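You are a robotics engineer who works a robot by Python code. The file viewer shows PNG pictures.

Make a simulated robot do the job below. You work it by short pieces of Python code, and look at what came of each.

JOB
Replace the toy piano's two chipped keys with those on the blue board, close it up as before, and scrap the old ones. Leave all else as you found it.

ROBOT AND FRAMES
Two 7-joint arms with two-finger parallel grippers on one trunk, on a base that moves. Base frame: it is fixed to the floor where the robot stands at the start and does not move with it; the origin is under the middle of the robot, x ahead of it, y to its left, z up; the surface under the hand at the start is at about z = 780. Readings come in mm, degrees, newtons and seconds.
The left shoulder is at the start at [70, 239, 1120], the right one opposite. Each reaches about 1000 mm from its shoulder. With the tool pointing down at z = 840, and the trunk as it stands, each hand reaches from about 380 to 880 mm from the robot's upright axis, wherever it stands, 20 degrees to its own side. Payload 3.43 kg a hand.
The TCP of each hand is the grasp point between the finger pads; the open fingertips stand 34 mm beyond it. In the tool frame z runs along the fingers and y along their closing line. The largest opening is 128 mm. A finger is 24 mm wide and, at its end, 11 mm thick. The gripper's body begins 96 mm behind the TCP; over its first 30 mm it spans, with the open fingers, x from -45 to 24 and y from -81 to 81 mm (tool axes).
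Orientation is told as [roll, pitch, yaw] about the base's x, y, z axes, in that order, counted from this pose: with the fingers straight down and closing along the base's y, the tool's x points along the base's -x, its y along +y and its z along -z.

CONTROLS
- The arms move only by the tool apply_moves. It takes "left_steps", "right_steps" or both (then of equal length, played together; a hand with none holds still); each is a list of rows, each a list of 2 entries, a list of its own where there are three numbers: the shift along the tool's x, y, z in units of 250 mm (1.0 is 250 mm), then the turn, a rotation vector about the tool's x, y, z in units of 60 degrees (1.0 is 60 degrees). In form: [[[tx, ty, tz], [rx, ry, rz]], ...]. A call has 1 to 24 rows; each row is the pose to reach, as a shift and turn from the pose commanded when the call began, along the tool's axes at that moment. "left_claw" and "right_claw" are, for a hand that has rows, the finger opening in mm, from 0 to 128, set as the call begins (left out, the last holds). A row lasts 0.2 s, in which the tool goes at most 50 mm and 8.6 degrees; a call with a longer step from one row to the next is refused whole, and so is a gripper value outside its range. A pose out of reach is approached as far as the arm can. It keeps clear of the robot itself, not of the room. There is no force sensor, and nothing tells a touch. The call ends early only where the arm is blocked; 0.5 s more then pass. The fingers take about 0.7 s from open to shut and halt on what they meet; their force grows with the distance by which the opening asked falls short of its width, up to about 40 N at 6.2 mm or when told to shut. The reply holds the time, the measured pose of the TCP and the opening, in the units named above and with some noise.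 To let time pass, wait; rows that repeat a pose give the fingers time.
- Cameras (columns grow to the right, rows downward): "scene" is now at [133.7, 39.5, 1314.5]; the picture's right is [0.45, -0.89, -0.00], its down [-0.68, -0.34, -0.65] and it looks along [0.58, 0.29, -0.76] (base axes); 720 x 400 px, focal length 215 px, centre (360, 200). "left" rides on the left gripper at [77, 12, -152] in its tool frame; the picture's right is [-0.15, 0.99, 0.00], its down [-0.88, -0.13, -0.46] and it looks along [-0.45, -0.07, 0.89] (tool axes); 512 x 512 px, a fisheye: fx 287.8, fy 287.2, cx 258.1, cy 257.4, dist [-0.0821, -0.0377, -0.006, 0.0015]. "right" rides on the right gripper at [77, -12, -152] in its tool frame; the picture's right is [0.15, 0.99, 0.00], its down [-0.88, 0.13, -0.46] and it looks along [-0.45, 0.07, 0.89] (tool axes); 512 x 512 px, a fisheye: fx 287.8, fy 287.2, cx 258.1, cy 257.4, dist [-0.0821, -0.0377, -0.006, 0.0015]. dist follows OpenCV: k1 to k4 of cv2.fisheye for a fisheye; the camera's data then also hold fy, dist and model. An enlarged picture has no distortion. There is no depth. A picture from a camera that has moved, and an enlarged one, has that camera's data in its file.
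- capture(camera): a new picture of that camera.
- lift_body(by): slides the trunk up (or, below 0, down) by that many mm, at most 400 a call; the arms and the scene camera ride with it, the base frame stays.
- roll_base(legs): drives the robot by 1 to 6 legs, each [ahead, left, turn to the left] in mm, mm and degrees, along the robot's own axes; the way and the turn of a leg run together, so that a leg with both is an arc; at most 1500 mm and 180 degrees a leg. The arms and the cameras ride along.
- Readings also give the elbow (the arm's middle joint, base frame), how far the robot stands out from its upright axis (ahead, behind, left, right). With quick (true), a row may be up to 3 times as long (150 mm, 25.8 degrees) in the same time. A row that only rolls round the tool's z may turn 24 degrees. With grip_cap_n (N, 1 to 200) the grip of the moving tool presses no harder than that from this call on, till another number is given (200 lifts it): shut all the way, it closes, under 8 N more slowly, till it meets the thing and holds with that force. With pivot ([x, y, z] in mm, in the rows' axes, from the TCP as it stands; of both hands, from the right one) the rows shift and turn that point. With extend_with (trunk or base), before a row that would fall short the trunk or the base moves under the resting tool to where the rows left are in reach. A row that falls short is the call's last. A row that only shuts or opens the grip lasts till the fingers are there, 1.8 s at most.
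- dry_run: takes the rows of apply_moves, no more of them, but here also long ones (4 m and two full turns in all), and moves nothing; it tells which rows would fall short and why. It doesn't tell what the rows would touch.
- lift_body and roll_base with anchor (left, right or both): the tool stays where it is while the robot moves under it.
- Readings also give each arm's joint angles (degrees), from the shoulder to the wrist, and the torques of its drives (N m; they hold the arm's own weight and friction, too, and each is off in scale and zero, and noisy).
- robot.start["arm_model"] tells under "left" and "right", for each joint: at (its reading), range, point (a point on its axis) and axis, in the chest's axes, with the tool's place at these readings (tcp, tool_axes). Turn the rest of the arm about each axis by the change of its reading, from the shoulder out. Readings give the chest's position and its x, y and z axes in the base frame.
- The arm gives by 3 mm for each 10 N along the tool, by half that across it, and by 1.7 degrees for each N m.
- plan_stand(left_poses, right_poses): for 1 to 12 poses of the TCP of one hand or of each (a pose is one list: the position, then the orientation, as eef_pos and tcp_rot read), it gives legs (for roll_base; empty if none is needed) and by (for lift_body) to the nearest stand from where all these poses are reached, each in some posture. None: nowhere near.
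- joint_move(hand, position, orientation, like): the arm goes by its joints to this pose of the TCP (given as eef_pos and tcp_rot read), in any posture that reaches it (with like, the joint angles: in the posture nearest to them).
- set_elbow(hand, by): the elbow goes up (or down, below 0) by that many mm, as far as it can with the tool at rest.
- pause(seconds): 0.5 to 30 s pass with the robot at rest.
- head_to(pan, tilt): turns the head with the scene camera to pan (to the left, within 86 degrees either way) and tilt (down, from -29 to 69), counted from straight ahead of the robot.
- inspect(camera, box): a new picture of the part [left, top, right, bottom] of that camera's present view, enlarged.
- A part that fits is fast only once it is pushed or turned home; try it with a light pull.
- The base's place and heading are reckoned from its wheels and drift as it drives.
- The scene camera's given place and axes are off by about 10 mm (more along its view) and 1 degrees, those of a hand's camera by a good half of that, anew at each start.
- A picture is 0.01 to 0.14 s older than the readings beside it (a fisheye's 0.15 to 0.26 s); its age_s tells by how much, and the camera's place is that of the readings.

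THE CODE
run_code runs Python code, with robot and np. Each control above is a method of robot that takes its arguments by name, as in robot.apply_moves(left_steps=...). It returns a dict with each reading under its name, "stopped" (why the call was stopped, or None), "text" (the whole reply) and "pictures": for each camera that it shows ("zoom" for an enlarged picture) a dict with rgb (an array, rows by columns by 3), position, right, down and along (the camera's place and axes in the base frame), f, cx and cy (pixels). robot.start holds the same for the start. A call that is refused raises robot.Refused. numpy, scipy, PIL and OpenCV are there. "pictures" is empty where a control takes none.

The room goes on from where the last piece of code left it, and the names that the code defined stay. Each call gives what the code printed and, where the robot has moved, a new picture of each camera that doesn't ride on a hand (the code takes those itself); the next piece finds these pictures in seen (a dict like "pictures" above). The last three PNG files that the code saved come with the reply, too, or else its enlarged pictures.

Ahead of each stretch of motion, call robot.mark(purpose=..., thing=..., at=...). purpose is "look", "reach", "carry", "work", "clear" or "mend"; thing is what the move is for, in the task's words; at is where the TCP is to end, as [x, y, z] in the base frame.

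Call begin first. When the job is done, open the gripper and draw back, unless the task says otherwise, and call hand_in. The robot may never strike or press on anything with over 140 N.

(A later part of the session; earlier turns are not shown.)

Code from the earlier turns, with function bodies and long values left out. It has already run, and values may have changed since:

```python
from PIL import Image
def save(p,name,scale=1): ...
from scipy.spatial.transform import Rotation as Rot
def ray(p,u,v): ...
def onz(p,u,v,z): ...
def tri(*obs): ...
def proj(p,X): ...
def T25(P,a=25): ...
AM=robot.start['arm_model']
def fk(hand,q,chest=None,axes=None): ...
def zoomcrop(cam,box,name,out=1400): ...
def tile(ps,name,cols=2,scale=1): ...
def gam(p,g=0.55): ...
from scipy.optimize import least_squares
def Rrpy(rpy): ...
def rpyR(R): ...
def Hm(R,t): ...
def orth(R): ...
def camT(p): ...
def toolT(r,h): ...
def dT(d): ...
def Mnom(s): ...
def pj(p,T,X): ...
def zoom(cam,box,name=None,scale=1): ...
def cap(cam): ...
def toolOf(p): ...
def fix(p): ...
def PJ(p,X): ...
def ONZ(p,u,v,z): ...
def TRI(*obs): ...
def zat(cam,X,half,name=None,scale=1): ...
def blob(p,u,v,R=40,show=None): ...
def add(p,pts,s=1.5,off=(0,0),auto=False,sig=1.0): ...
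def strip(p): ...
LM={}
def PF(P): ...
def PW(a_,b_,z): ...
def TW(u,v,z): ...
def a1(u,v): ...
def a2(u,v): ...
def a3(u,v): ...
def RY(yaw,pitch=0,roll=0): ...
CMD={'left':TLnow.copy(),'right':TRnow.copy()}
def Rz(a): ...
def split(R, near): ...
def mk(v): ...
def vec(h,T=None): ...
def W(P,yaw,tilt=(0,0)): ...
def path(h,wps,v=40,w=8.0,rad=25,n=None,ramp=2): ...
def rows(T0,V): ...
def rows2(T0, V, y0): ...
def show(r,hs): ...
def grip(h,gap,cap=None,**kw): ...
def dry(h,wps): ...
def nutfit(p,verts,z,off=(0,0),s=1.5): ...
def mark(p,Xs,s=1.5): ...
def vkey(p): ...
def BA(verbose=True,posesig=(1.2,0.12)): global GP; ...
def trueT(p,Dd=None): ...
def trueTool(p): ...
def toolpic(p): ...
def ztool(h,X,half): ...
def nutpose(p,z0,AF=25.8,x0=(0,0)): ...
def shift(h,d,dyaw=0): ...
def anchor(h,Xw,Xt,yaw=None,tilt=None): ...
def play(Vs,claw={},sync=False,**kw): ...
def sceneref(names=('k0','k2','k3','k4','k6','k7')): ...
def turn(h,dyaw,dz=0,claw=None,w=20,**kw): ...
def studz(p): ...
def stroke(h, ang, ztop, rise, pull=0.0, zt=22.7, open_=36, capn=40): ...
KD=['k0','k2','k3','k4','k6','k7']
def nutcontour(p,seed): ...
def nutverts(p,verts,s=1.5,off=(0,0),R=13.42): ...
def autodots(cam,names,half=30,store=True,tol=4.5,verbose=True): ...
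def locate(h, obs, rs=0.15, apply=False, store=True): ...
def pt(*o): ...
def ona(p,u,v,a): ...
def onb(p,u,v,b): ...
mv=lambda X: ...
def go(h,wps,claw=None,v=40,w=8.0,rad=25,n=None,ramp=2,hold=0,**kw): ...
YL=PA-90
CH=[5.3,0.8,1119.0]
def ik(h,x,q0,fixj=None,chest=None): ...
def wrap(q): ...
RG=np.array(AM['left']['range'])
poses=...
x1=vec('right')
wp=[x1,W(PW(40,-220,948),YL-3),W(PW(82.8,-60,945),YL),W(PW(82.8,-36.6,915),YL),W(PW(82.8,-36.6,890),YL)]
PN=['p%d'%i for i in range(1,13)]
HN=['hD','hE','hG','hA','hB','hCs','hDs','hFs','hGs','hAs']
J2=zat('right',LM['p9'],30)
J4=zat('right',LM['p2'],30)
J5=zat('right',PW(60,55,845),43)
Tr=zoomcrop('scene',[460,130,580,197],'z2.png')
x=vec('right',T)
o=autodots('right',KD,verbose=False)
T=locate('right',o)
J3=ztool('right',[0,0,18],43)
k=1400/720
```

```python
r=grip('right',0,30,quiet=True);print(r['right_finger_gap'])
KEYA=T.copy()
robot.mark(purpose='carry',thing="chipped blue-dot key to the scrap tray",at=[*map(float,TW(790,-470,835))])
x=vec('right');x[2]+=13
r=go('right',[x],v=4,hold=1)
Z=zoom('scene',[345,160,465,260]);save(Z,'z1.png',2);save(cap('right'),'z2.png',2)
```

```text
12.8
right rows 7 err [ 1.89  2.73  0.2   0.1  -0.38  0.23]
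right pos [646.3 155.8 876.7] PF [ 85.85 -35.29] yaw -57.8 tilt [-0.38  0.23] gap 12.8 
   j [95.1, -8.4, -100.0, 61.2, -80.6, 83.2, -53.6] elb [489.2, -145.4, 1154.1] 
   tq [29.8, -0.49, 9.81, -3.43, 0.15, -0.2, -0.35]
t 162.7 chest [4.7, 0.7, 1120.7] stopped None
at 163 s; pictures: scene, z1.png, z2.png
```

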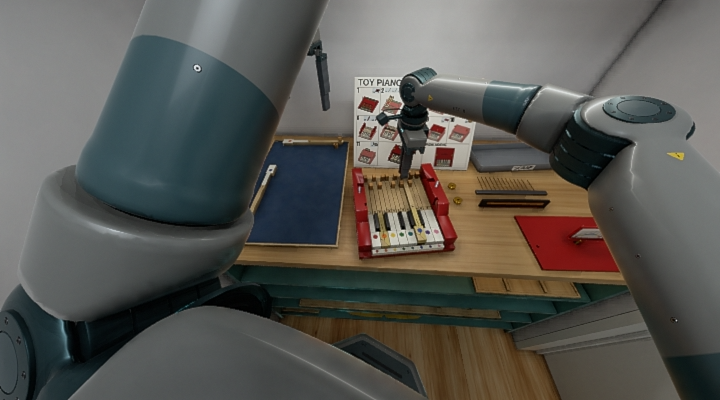

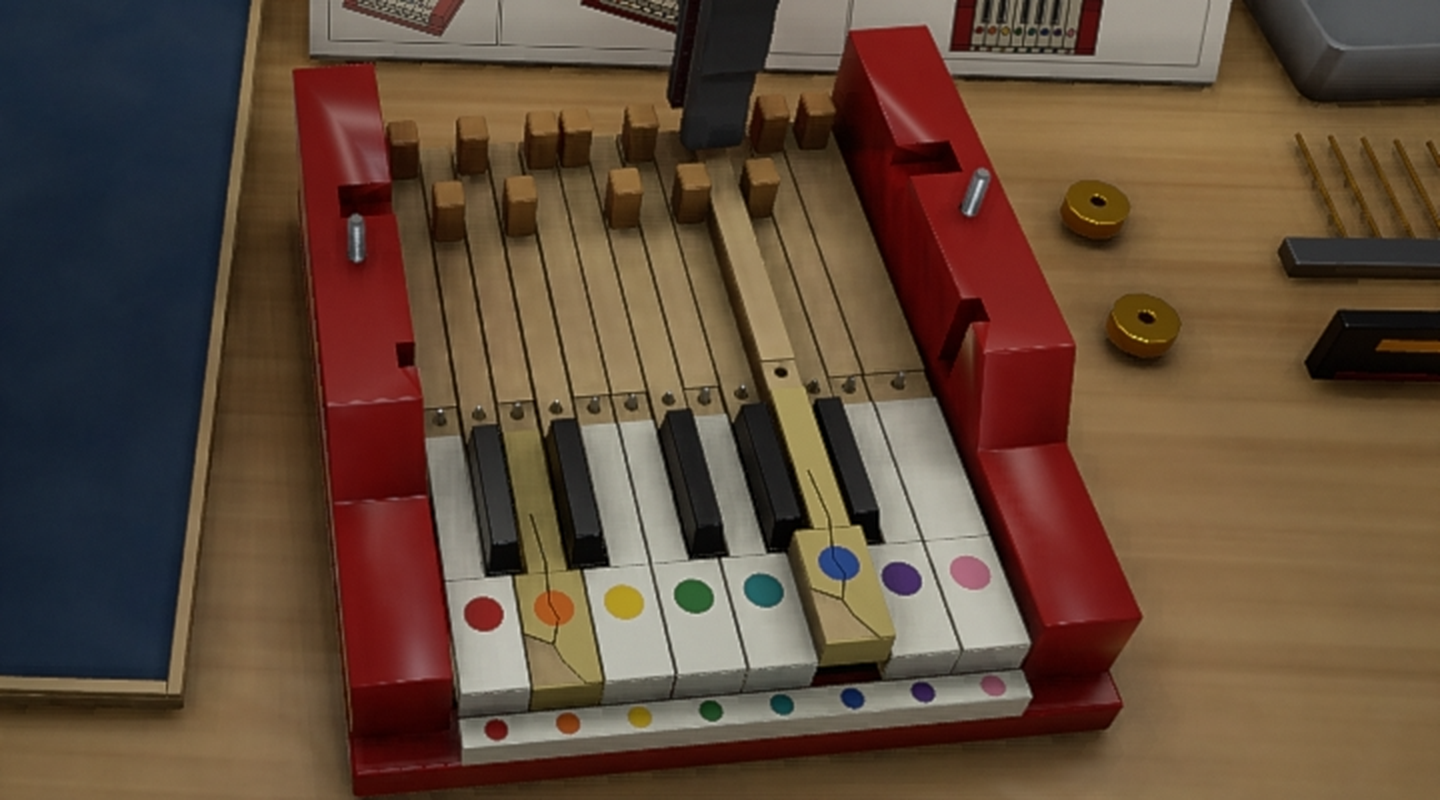

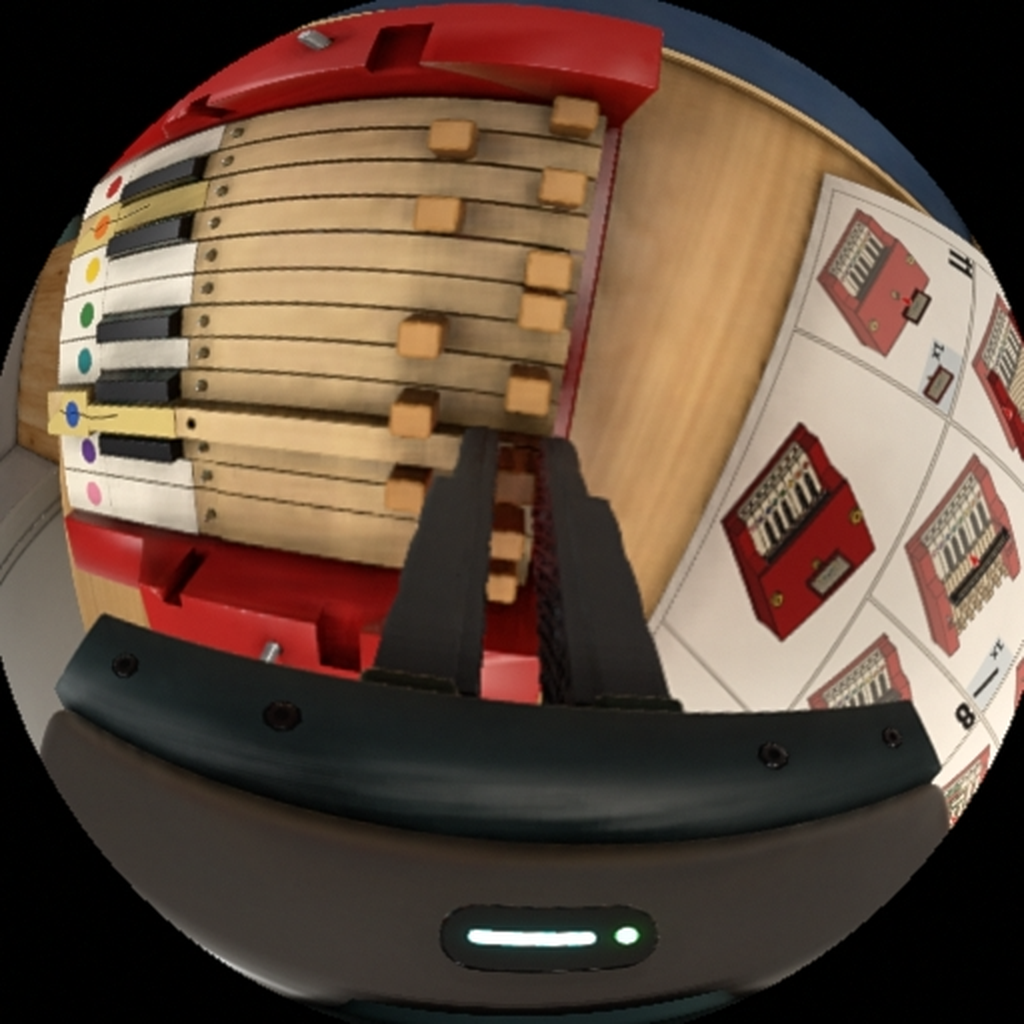

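```python
def traypose(u,v,z,t,yaw=29.7):
    a=np.radians(yaw);return W(TW(u,v,z),yaw,(t*np.sin(a),-t*np.cos(a)))
x0=vec('right');x1=x0.copy();x1[2]=905;x2=x0.copy();x2[2]=958
for t in (28,30,32,34):
    wp=[x1,x2,W(TW(690,-330,965),-15,(2,-5)),traypose(775,-468,915,t-4),traypose(793,-470,865,t),traypose(793,-470,848,t)]
    s_=dry('right',wp+[traypose(793,-470,839,t)]);print(t,s_)
    if s_.startswith('every'): break
```

```text
28 right hand would fall short: row 4, 5, 6, 7 (row 4: joint 7 at its end (1 is at the shoulder); short by 22.0 mm and 6.0 degrees; another posture of the arm reaches the last pose; with extend_with the robot looks for a place from which the rows are in reach)
30 right hand would fall short: row 4, 5, 6, 7 (row 4: joint 7 at its end (1 is at the shoulder); short by 17.0 mm and 5.0 degrees; another posture of the arm reaches the last pose; with extend_with the robot looks for a place from which the rows are in reach)
32 right hand would fall short: row 4, 5, 6, 7 (row 4: joint 7 at its end (1 is at the shoulder); short by 12.0 mm and 3.0 degrees; another posture of the arm reaches the last pose; with extend_with the robot looks for a place from which the rows are in reach)
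34 right hand would fall short: row 4, 5, 6, 7 (row 4: joint 7 at its end (1 is at the shoulder); short by 8.0 mm and 3.0 degrees; another posture of the arm reaches the last pose; with extend_with the robot looks for a place from which the rows are in reach)
at 163 s; pictures: scene
```

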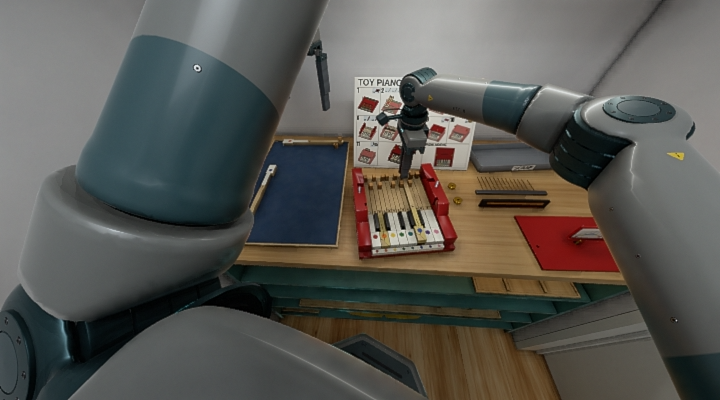

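```python
def keyends(x):
    T=mk(x);return [T25((T@np.array([*p,1]))[:3]).round() for p in ([0,12,52.5],[11.4,-240,52.5],[-11.4,-240,52.5])]
def traypose(u,v,z,t,yaw=29.7):
    a=np.radians(yaw);return W(TW(u,v,z),yaw,(t*np.sin(a),-t*np.cos(a)))
for t,yaw,u in ((38,29.7,785),(42,29.7,782),(46,29.7,780),(36,25,795),(40,25,795),(40,22,800),(44,22,800)):
    wp=[x1,x2,W(TW(690,-330,965),-15,(2,-8)),traypose(u-25,-468,905,t,yaw),traypose(u,-470,860,t,yaw),traypose(u,-470,835,t,yaw)]
    print(t,yaw,u,dry('right',wp)[:130],keyends(wp[-1]))
```

```text
38 29.7 785 right hand would fall short: row 5, 6 (row 5: joint 7 at its end (1 is at the shoulder); short by 4.0 mm and 0.0 degrees; another  [array([ 816., -455.,  794.]), array([ 828., -707.,  787.]), array([ 846., -706.,  801.])]
42 29.7 782 every row is in reach [array([ 816., -455.,  796.]), array([ 828., -707.,  788.]), array([ 845., -706.,  804.])]
46 29.7 780 every row is in reach [array([ 817., -455.,  799.]), array([ 829., -707.,  790.]), array([ 845., -705.,  807.])]
36 25 795 every row is in reach [array([ 826., -458.,  793.]), array([ 817., -710.,  786.]), array([ 835., -710.,  799.])]
40 25 795 every row is in reach [array([ 829., -458.,  795.]), array([ 820., -710.,  787.]), array([ 837., -710.,  802.])]
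40 22 800 every row is in reach [array([ 834., -460.,  795.]), array([ 812., -711.,  787.]), array([ 830., -712.,  802.])]
44 22 800 every row is in reach [array([ 837., -460.,  797.]), array([ 816., -711.,  789.]), array([ 832., -712.,  805.])]
at 163 s; pictures: scene
```

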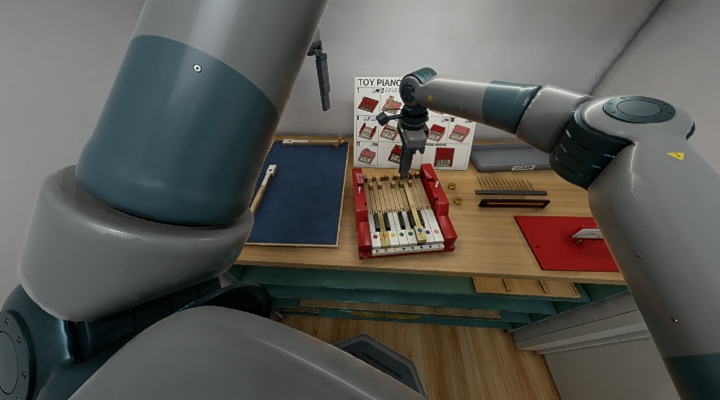

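```python
t,yaw,u=38,25,801
wp=[x2,W(TW(690,-330,965),-15,(2,-8)),traypose(u-25,-468,905,t,yaw),traypose(u,-470,868,t,yaw),traypose(u,-470,846,t,yaw)]
s_=dry('right',[x1]+wp+[traypose(u,-470,835,t,yaw)]);print(s_,keyends(wp[-1]))
if s_.startswith('every'):
    V=np.vstack([np.array([x0+np.array([0,0,d,0,0,0]) for d in (3,7,12,18,25)])]);CMDs=CMD['right'].copy();CMD['right']=mk(V[-1])
    V=np.vstack([V,path('right',wp,v=32,w=8,rad=25,ramp=2)]);CMD['right']=CMDs
    r=play({'right':V})
    zoomcrop('scene',[460,125,590,197],'z1.png');zoomcrop('scene',[345,160,465,260],'z2.png');save(cap('right'),'z3.png',2)
```

```text
every row is in reach [array([ 833., -458.,  805.]), array([ 824., -710.,  798.]), array([ 842., -710.,  812.])]
right rows 23 err [ 2.02  2.45  2.4  -0.2  -0.2   0.13]
right pos [926.6 -85.  848.4] PF [ 195.34 -388.23] yaw 24.8 tilt [ 15.86 -34.31] gap 12.8 
   j [84.7, 13.0, -93.3, 46.4, -98.1, 45.6, -168.0] elb [492.5, -305.5, 1078.9] 
   tq [34.75, -0.46, 8.69, -1.65, -0.16, -1.04, -0.33]
t 168.6 chest [4.9, 0.7, 1118.8] stopped None
at 169 s; pictures: scene, z1.png, z2.png, z3.png
```

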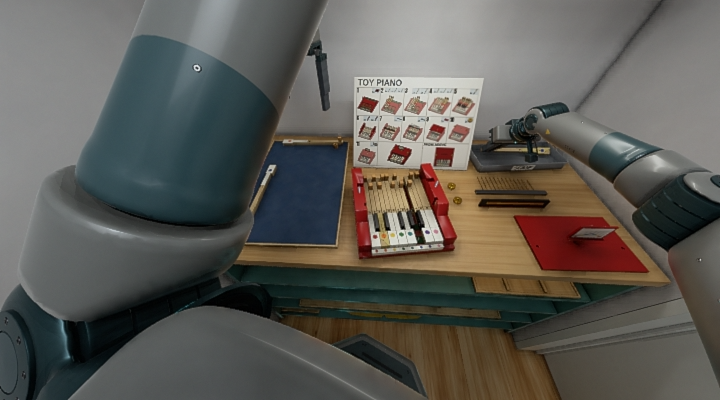

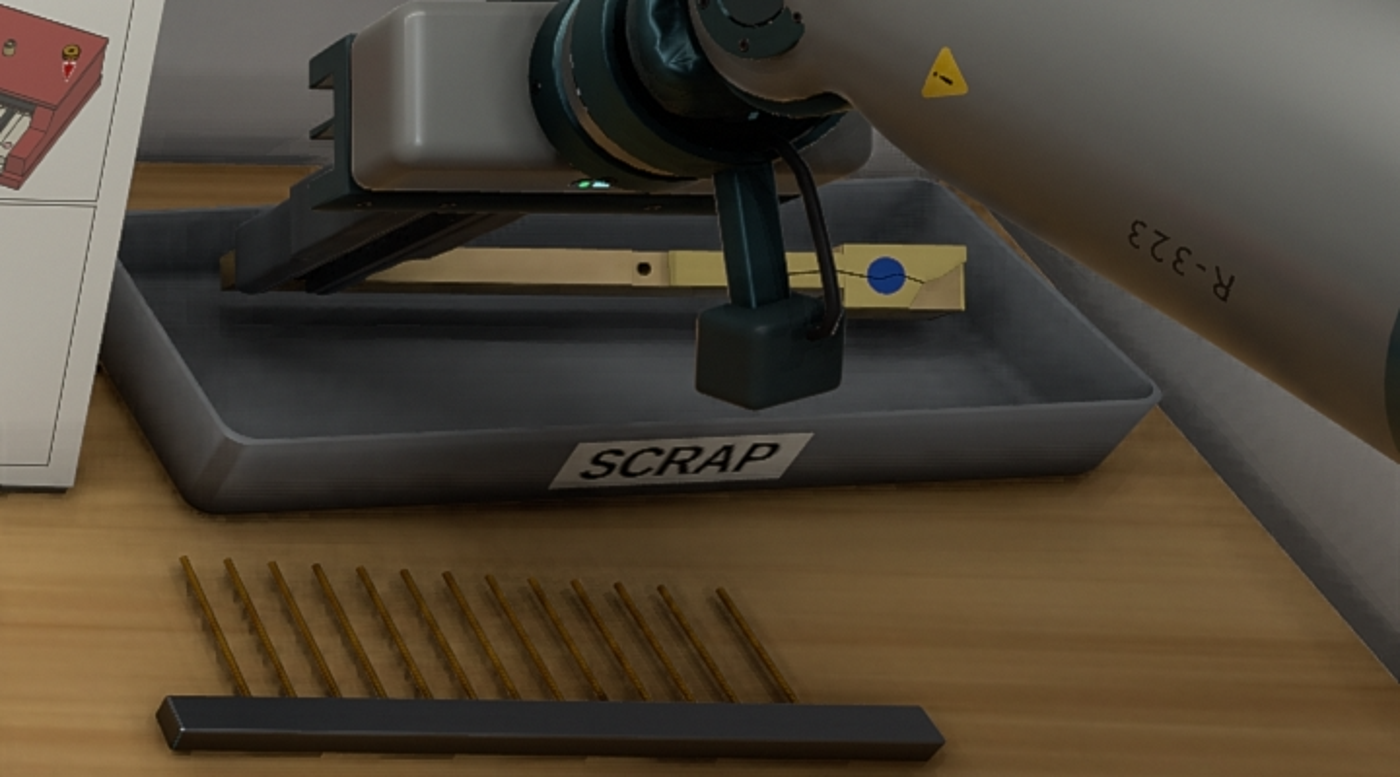

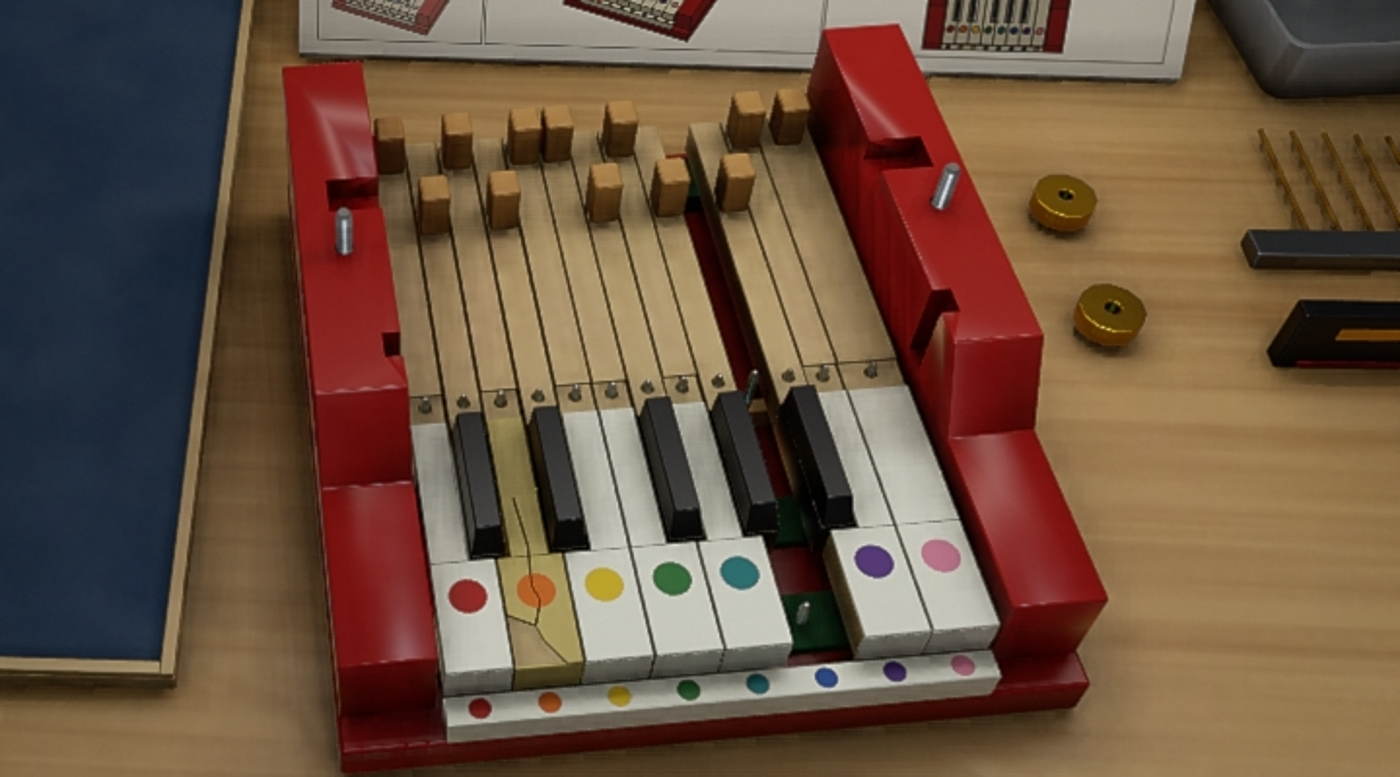

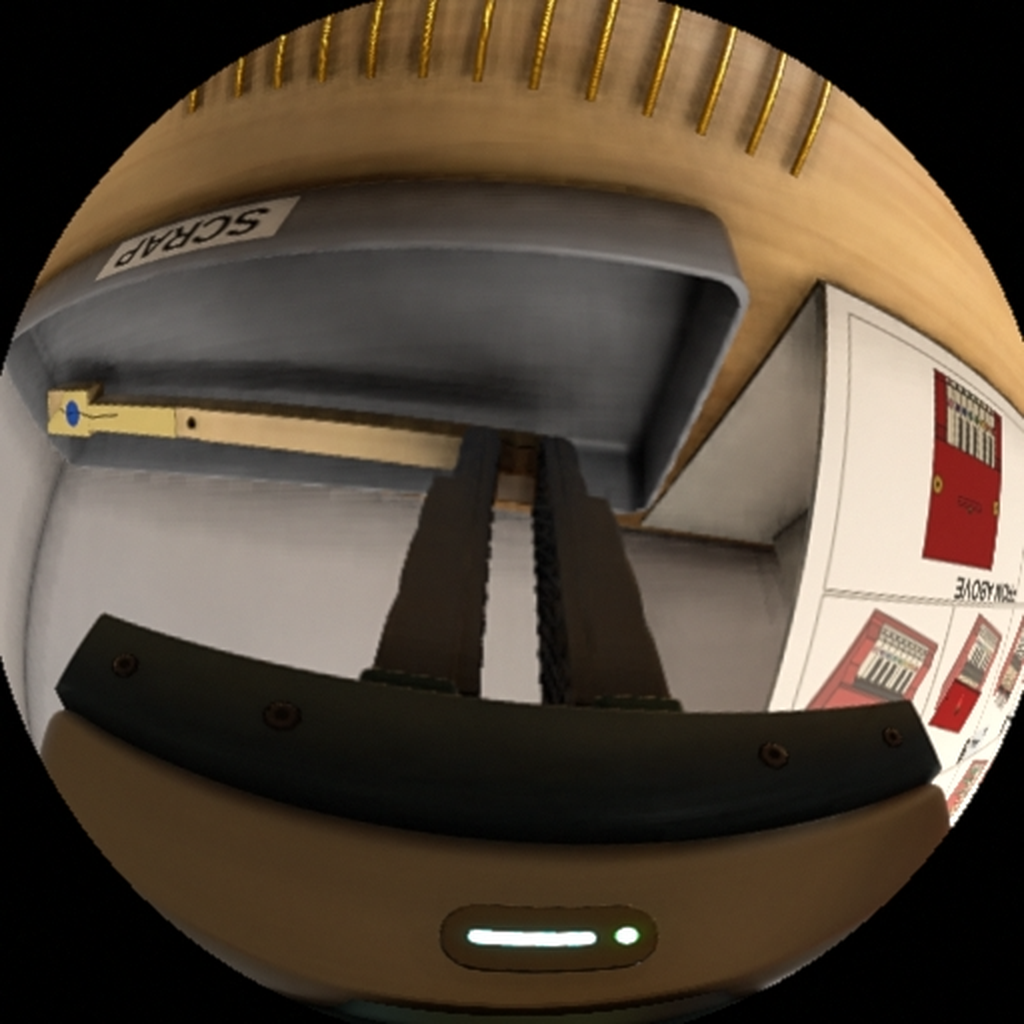

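```python
r=go('right',[traypose(u,-470,832.5,t,yaw)],v=7,quiet=True)
robot.mark(purpose='clear',thing="chipped blue-dot key",at=[*map(float,TW(u,-470,833))])
r=grip('right',24,quiet=True)
FP1=zat('scene',PW(-140,-35,815),8);FP2=zat('scene',PW(-45,-37,822),6)
robot.mark(purpose='reach',thing="chipped orange-dot key, by its hammer",at=[*map(float,PW(82.8,58.9,0)[:2]),863])
wp=[traypose(u-30,-468,880,t,yaw),W(TW(690,-330,955),-15,(2,-8)),W(PW(80,-60,950),YL+4),W(PW(82.8,40,940),YL),W(PW(82.8,58.9,912),YL),W(PW(82.8,58.9,888),YL)]
r=go('right',wp,v=42,w=8.3,rad=22,ramp=2,hold=2)
o=autodots('right',KD,verbose=False);T=locate('right',o)
J3=ztool('right',[0,0,40],43);J2=zat('right',LM['p9'],30);J4=zat('right',PW(-140,-35,815),25)
tile([mark(p_,[LM[n] for n in PN+HN]) for p_ in (J3,J2,J4)],'z1.png')
zoomcrop('scene',[460,125,590,197],'z2.png');tile([FP1,FP2],'z3.png',cols=1,scale=1.5)
```

```text
right rows 20 err [ 0.34  1.73  0.8   0.   -0.19  0.12]
right pos [594.  235.7 888.8] PF [84.   60.18] yaw -57.9 tilt [-0.19  0.12] gap 23.8 
   j [95.3, -17.5, -97.7, 57.5, -80.9, 85.0, -47.8] elb [465.6, -77.5, 1153.7] 
   tq [27.21, 0.83, 9.24, -2.77, 0.09, -0.36, -0.37]
t 175.4 chest [5.7, 1.6, 1119.5] stopped None
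located [ 82.99  60.53 889.07] [-57.97  -0.16   0.1 ] minus cmd (piano axes) [0.19 1.63 1.07] [-0.07 -0.16  0.1 ] res 0.06
at 175 s; pictures: scene, z1.png, z2.png, z3.png
```

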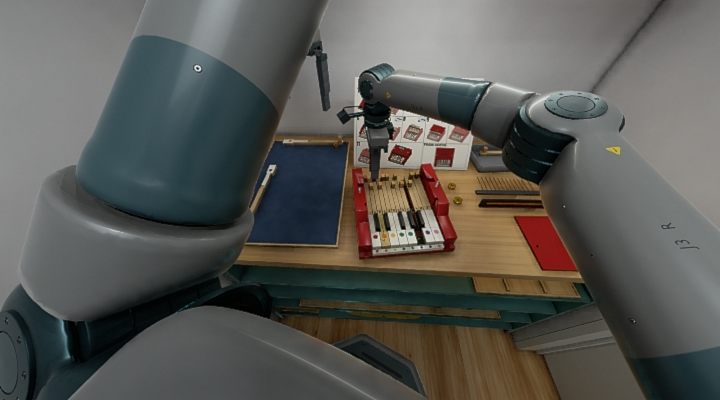

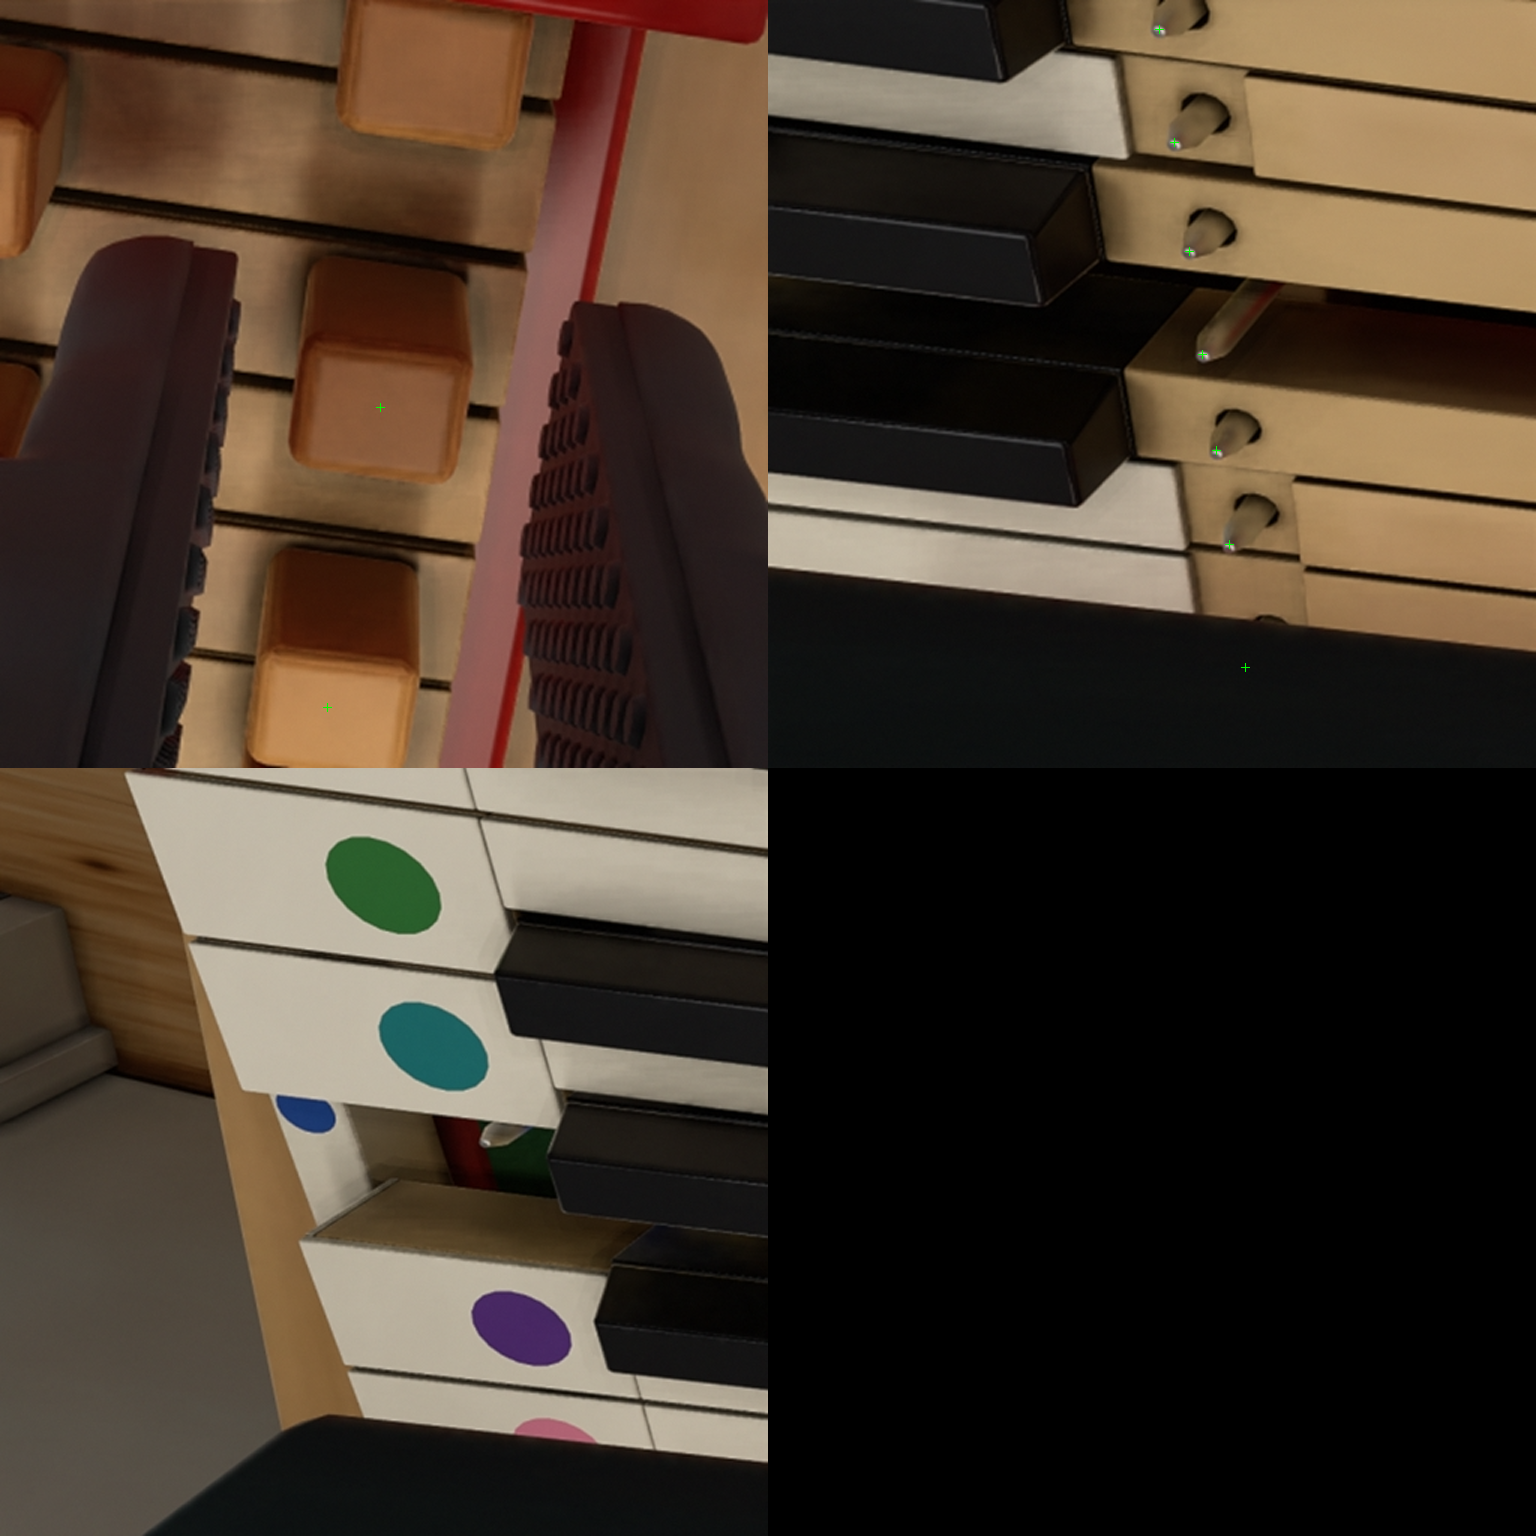

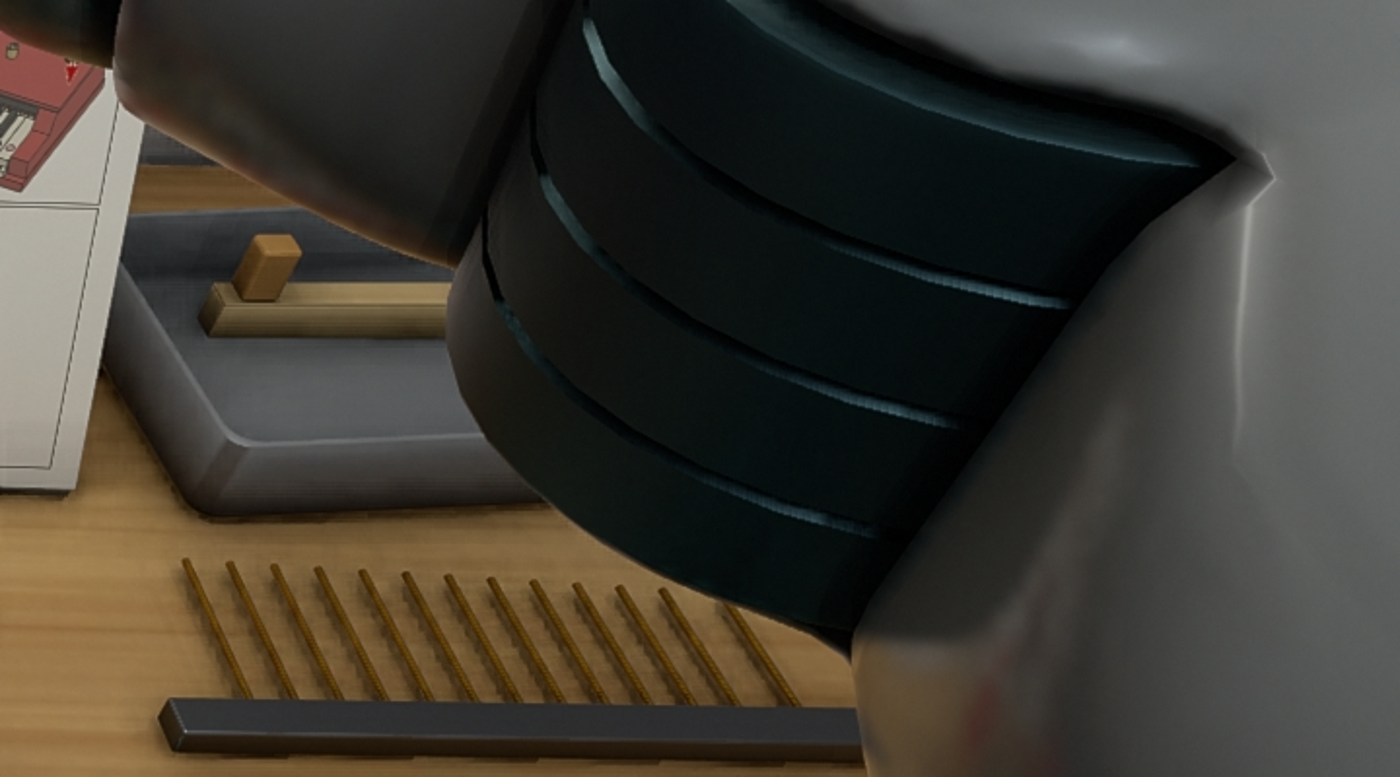

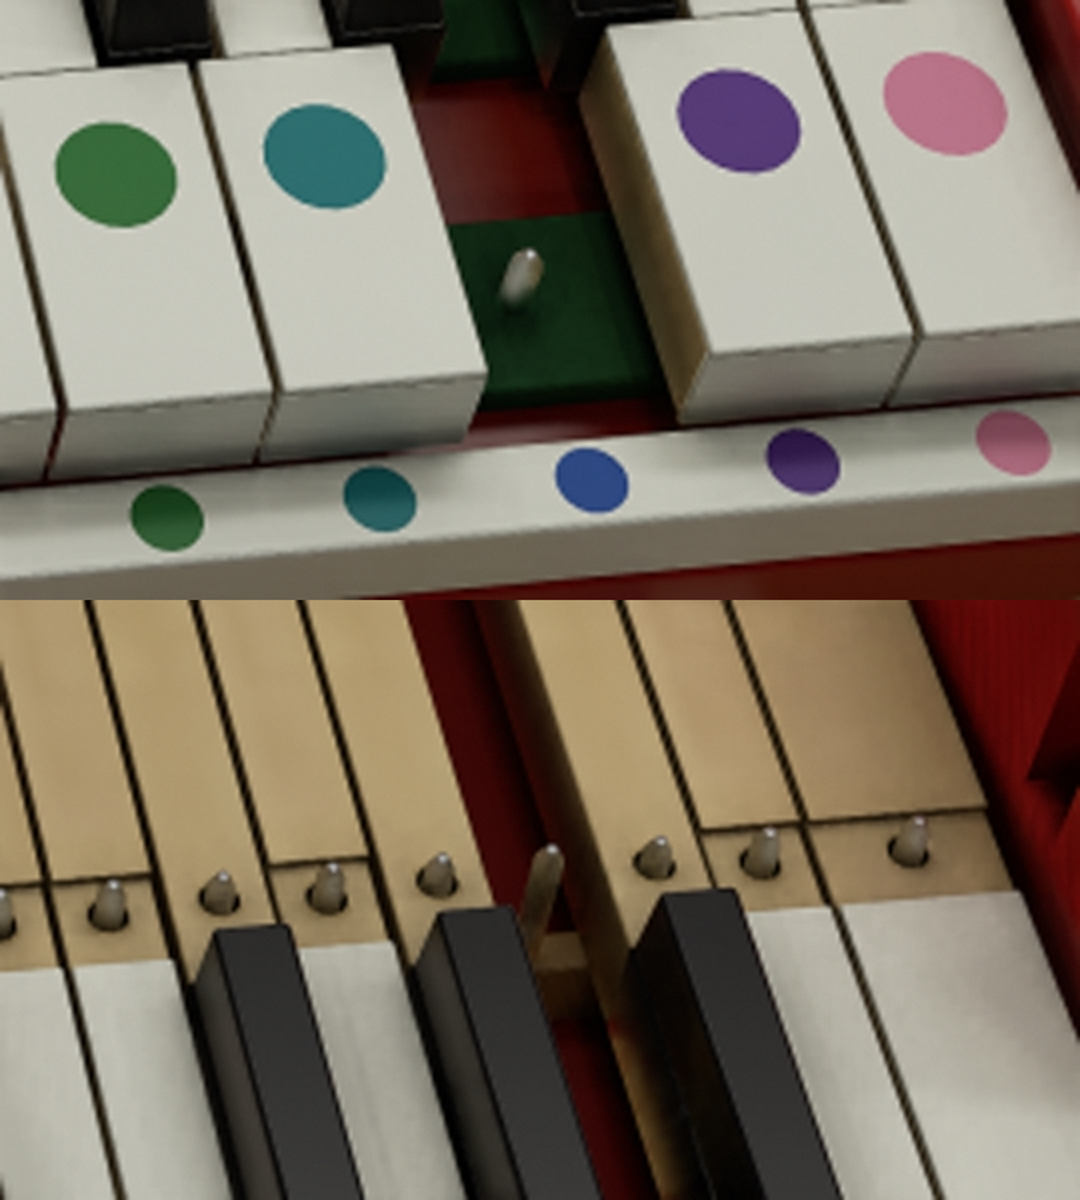

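```python
print('front pin A',pt((FP1,531/1.5,254/1.5),(J4,486/1.5,(1142-768)/1.5)))
x=vec('right',T);x[4:]=[-0.12,0.08];x[3]=YL;CMD['right']=mk(x)
r=go('right',[W(PW(82.8,58.9,863.3),YL)],v=10,hold=2,quiet=True)
o=autodots('right',KD,verbose=False);T=locate('right',o)
e=PF(T[:3,3])-[82.8,58.9,863.3]
if abs(e[0])>0.5 or abs(e[2])>1.5:
    CMD['right'][:3,3]=T[:3,3]
    r=play({'right':W(PW(82.8,58.9+e[1],863.3),YL)[None]},{'right':0},grip_cap_n=30,quiet=True)
else: r=grip('right',0,30,quiet=True)
print(r['right_finger_gap'])
o=autodots('right',KD,verbose=False);T=locate('right',o)
J3=ztool('right',[0,0,18],43);J2=zat('right',LM['p2'],30);tile([mark(p_,[LM[n] for n in PN+HN]) for p_ in (J3,J2)],'z1.png')
```

```text
front pin A (array([-134.87,  -35.24,  816.04]), [0.0, 0.0])
located [ 81.9   58.45 862.77] [-57.89  -0.02  -0.21] minus cmd (piano axes) [-0.9  -0.45 -0.53] [ 0.01 -0.02 -0.21] res 0.03
12.8
located [ 83.31  57.33 863.82] [-57.92  -0.02  -0.31] minus cmd (piano axes) [ 0.51 -1.12  0.52] [-0.02 -0.02 -0.31] res 0.08
at 178 s; pictures: scene, z1.png
```

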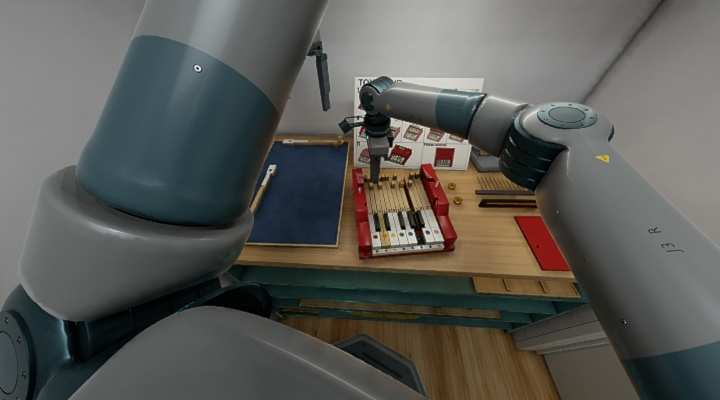

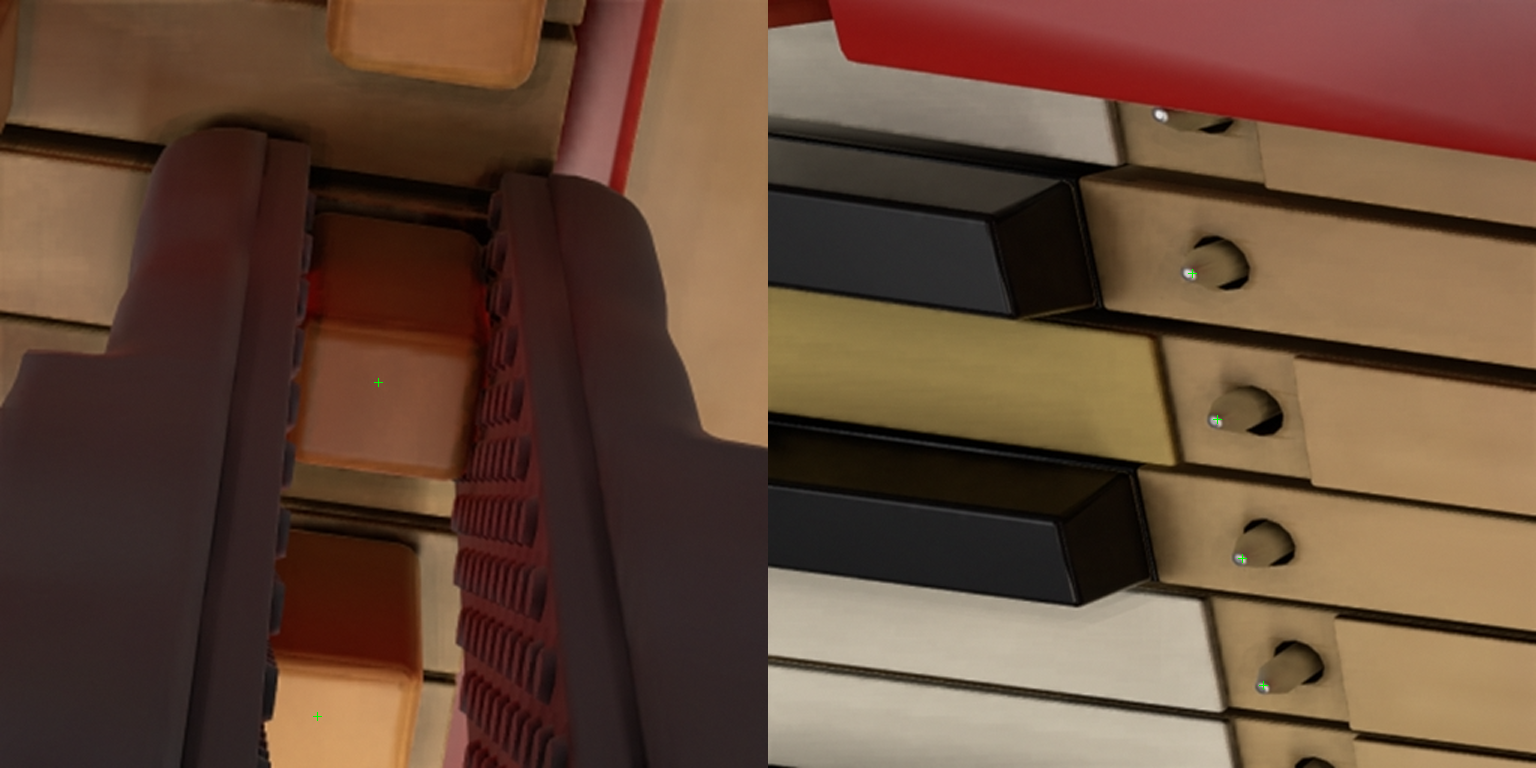

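```python
CMD['right'][:3,3]=T[:3,3]
robot.mark(purpose='carry',thing="chipped orange-dot key to the scrap tray",at=[*map(float,TW(765,-470,836))])
x=W(PW(82.9,58.3,865),YL);x2_=W(PW(82.9,58.3,877),YL)
r=go('right',[x,x2_],v=4,rad=1,hold=1)
Z=zoom('scene',[345,160,465,260]);save(Z,'z1.png',2);o=autodots('right',KD,verbose=False,store=False);T=locate('right',o,store=False)
```

```text
right rows 7 err [ 0.84  1.38 -0.7   0.2  -0.12 -0.19]
right pos [594.9 234.9 876.3] PF [84.34 59.03] yaw -57.7 tilt [-0.12 -0.19] gap 12.8 
   j [94.5, -17.3, -98.6, 58.1, -81.5, 83.8, -47.5] elb [469.8, -80.4, 1148.0] 
   tq [27.89, 0.44, 9.51, -2.99, 0.18, -0.43, -0.35]
t 179.5 chest [5.7, 1.6, 1119.4] stopped None
located [ 82.62  58.84 876.05] [-57.85  -0.12  -0.24] minus cmd (piano axes) [-0.28  0.54 -0.95] [ 0.05 -0.12 -0.24] res 0.23
at 180 s; pictures: scene, z1.png
```

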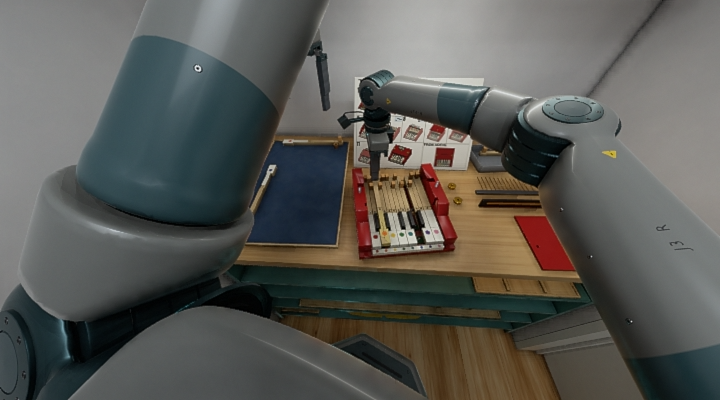

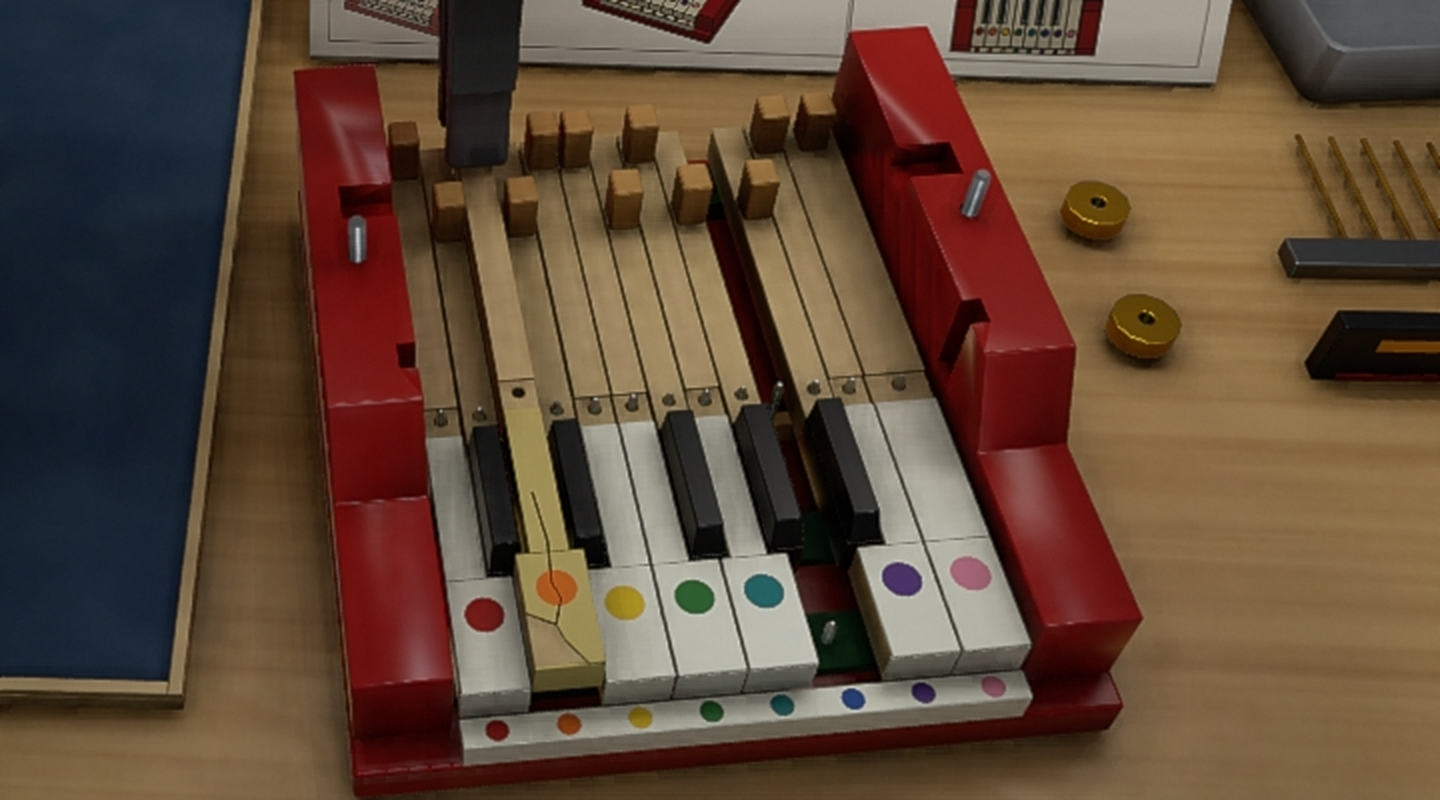

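```python
x0=vec('right');x1=x0.copy();x1[2]=905;x2=x0.copy();x2[2]=960
t,yaw,u=33,25,764
wp=[x2,W(PW(75,-60,968),YL+8),W(TW(680,-330,965),-15,(2,-8)),traypose(u-22,-468,905,t,yaw),traypose(u,-470,868,t,yaw),traypose(u,-470,846,t,yaw)]
s_=dry('right',[x1]+wp+[traypose(u,-470,834,t,yaw)]);print(s_,keyends(traypose(u,-470,834.5,t,yaw)))
if s_.startswith('every'):
    V=np.vstack([np.array([x0+np.array([0,0,d,0,0,0]) for d in (3,7,12,18,25)])]);CMDs=CMD['right'].copy();CMD['right']=mk(V[-1])
    V=np.vstack([V,path('right',wp,v=38,w=8.3,rad=25,ramp=2)]);CMD['right']=CMDs
    r=play({'right':V})
    zoomcrop('scene',[460,125,590,197],'z1.png');zoomcrop('scene',[345,160,465,260],'z2.png');save(cap('right'),'z3.png',2)
```

```text
every row is in reach [array([ 793., -458.,  790.]), array([ 783., -710.,  784.]), array([ 802., -710.,  797.])]
right rows 23 err [ 1.45  1.58 -0.6   0.   -0.04  0.09]
right pos [ 892.5 -101.5  845.4] PF [ 157.69 -384.09] yaw 25.0 tilt [ 13.9  -29.82] gap 12.8 
   j [85.5, 17.3, -94.2, 55.2, -99.8, 51.0, -163.1] elb [487.3, -336.7, 1088.5] 
   tq [33.27, -1.46, 9.6, -2.09, -0.16, -0.95, -0.33]
t 185.1 chest [6.4, 0.1, 1124.5] stopped None
at 185 s; pictures: scene, z1.png, z2.png, z3.png
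```

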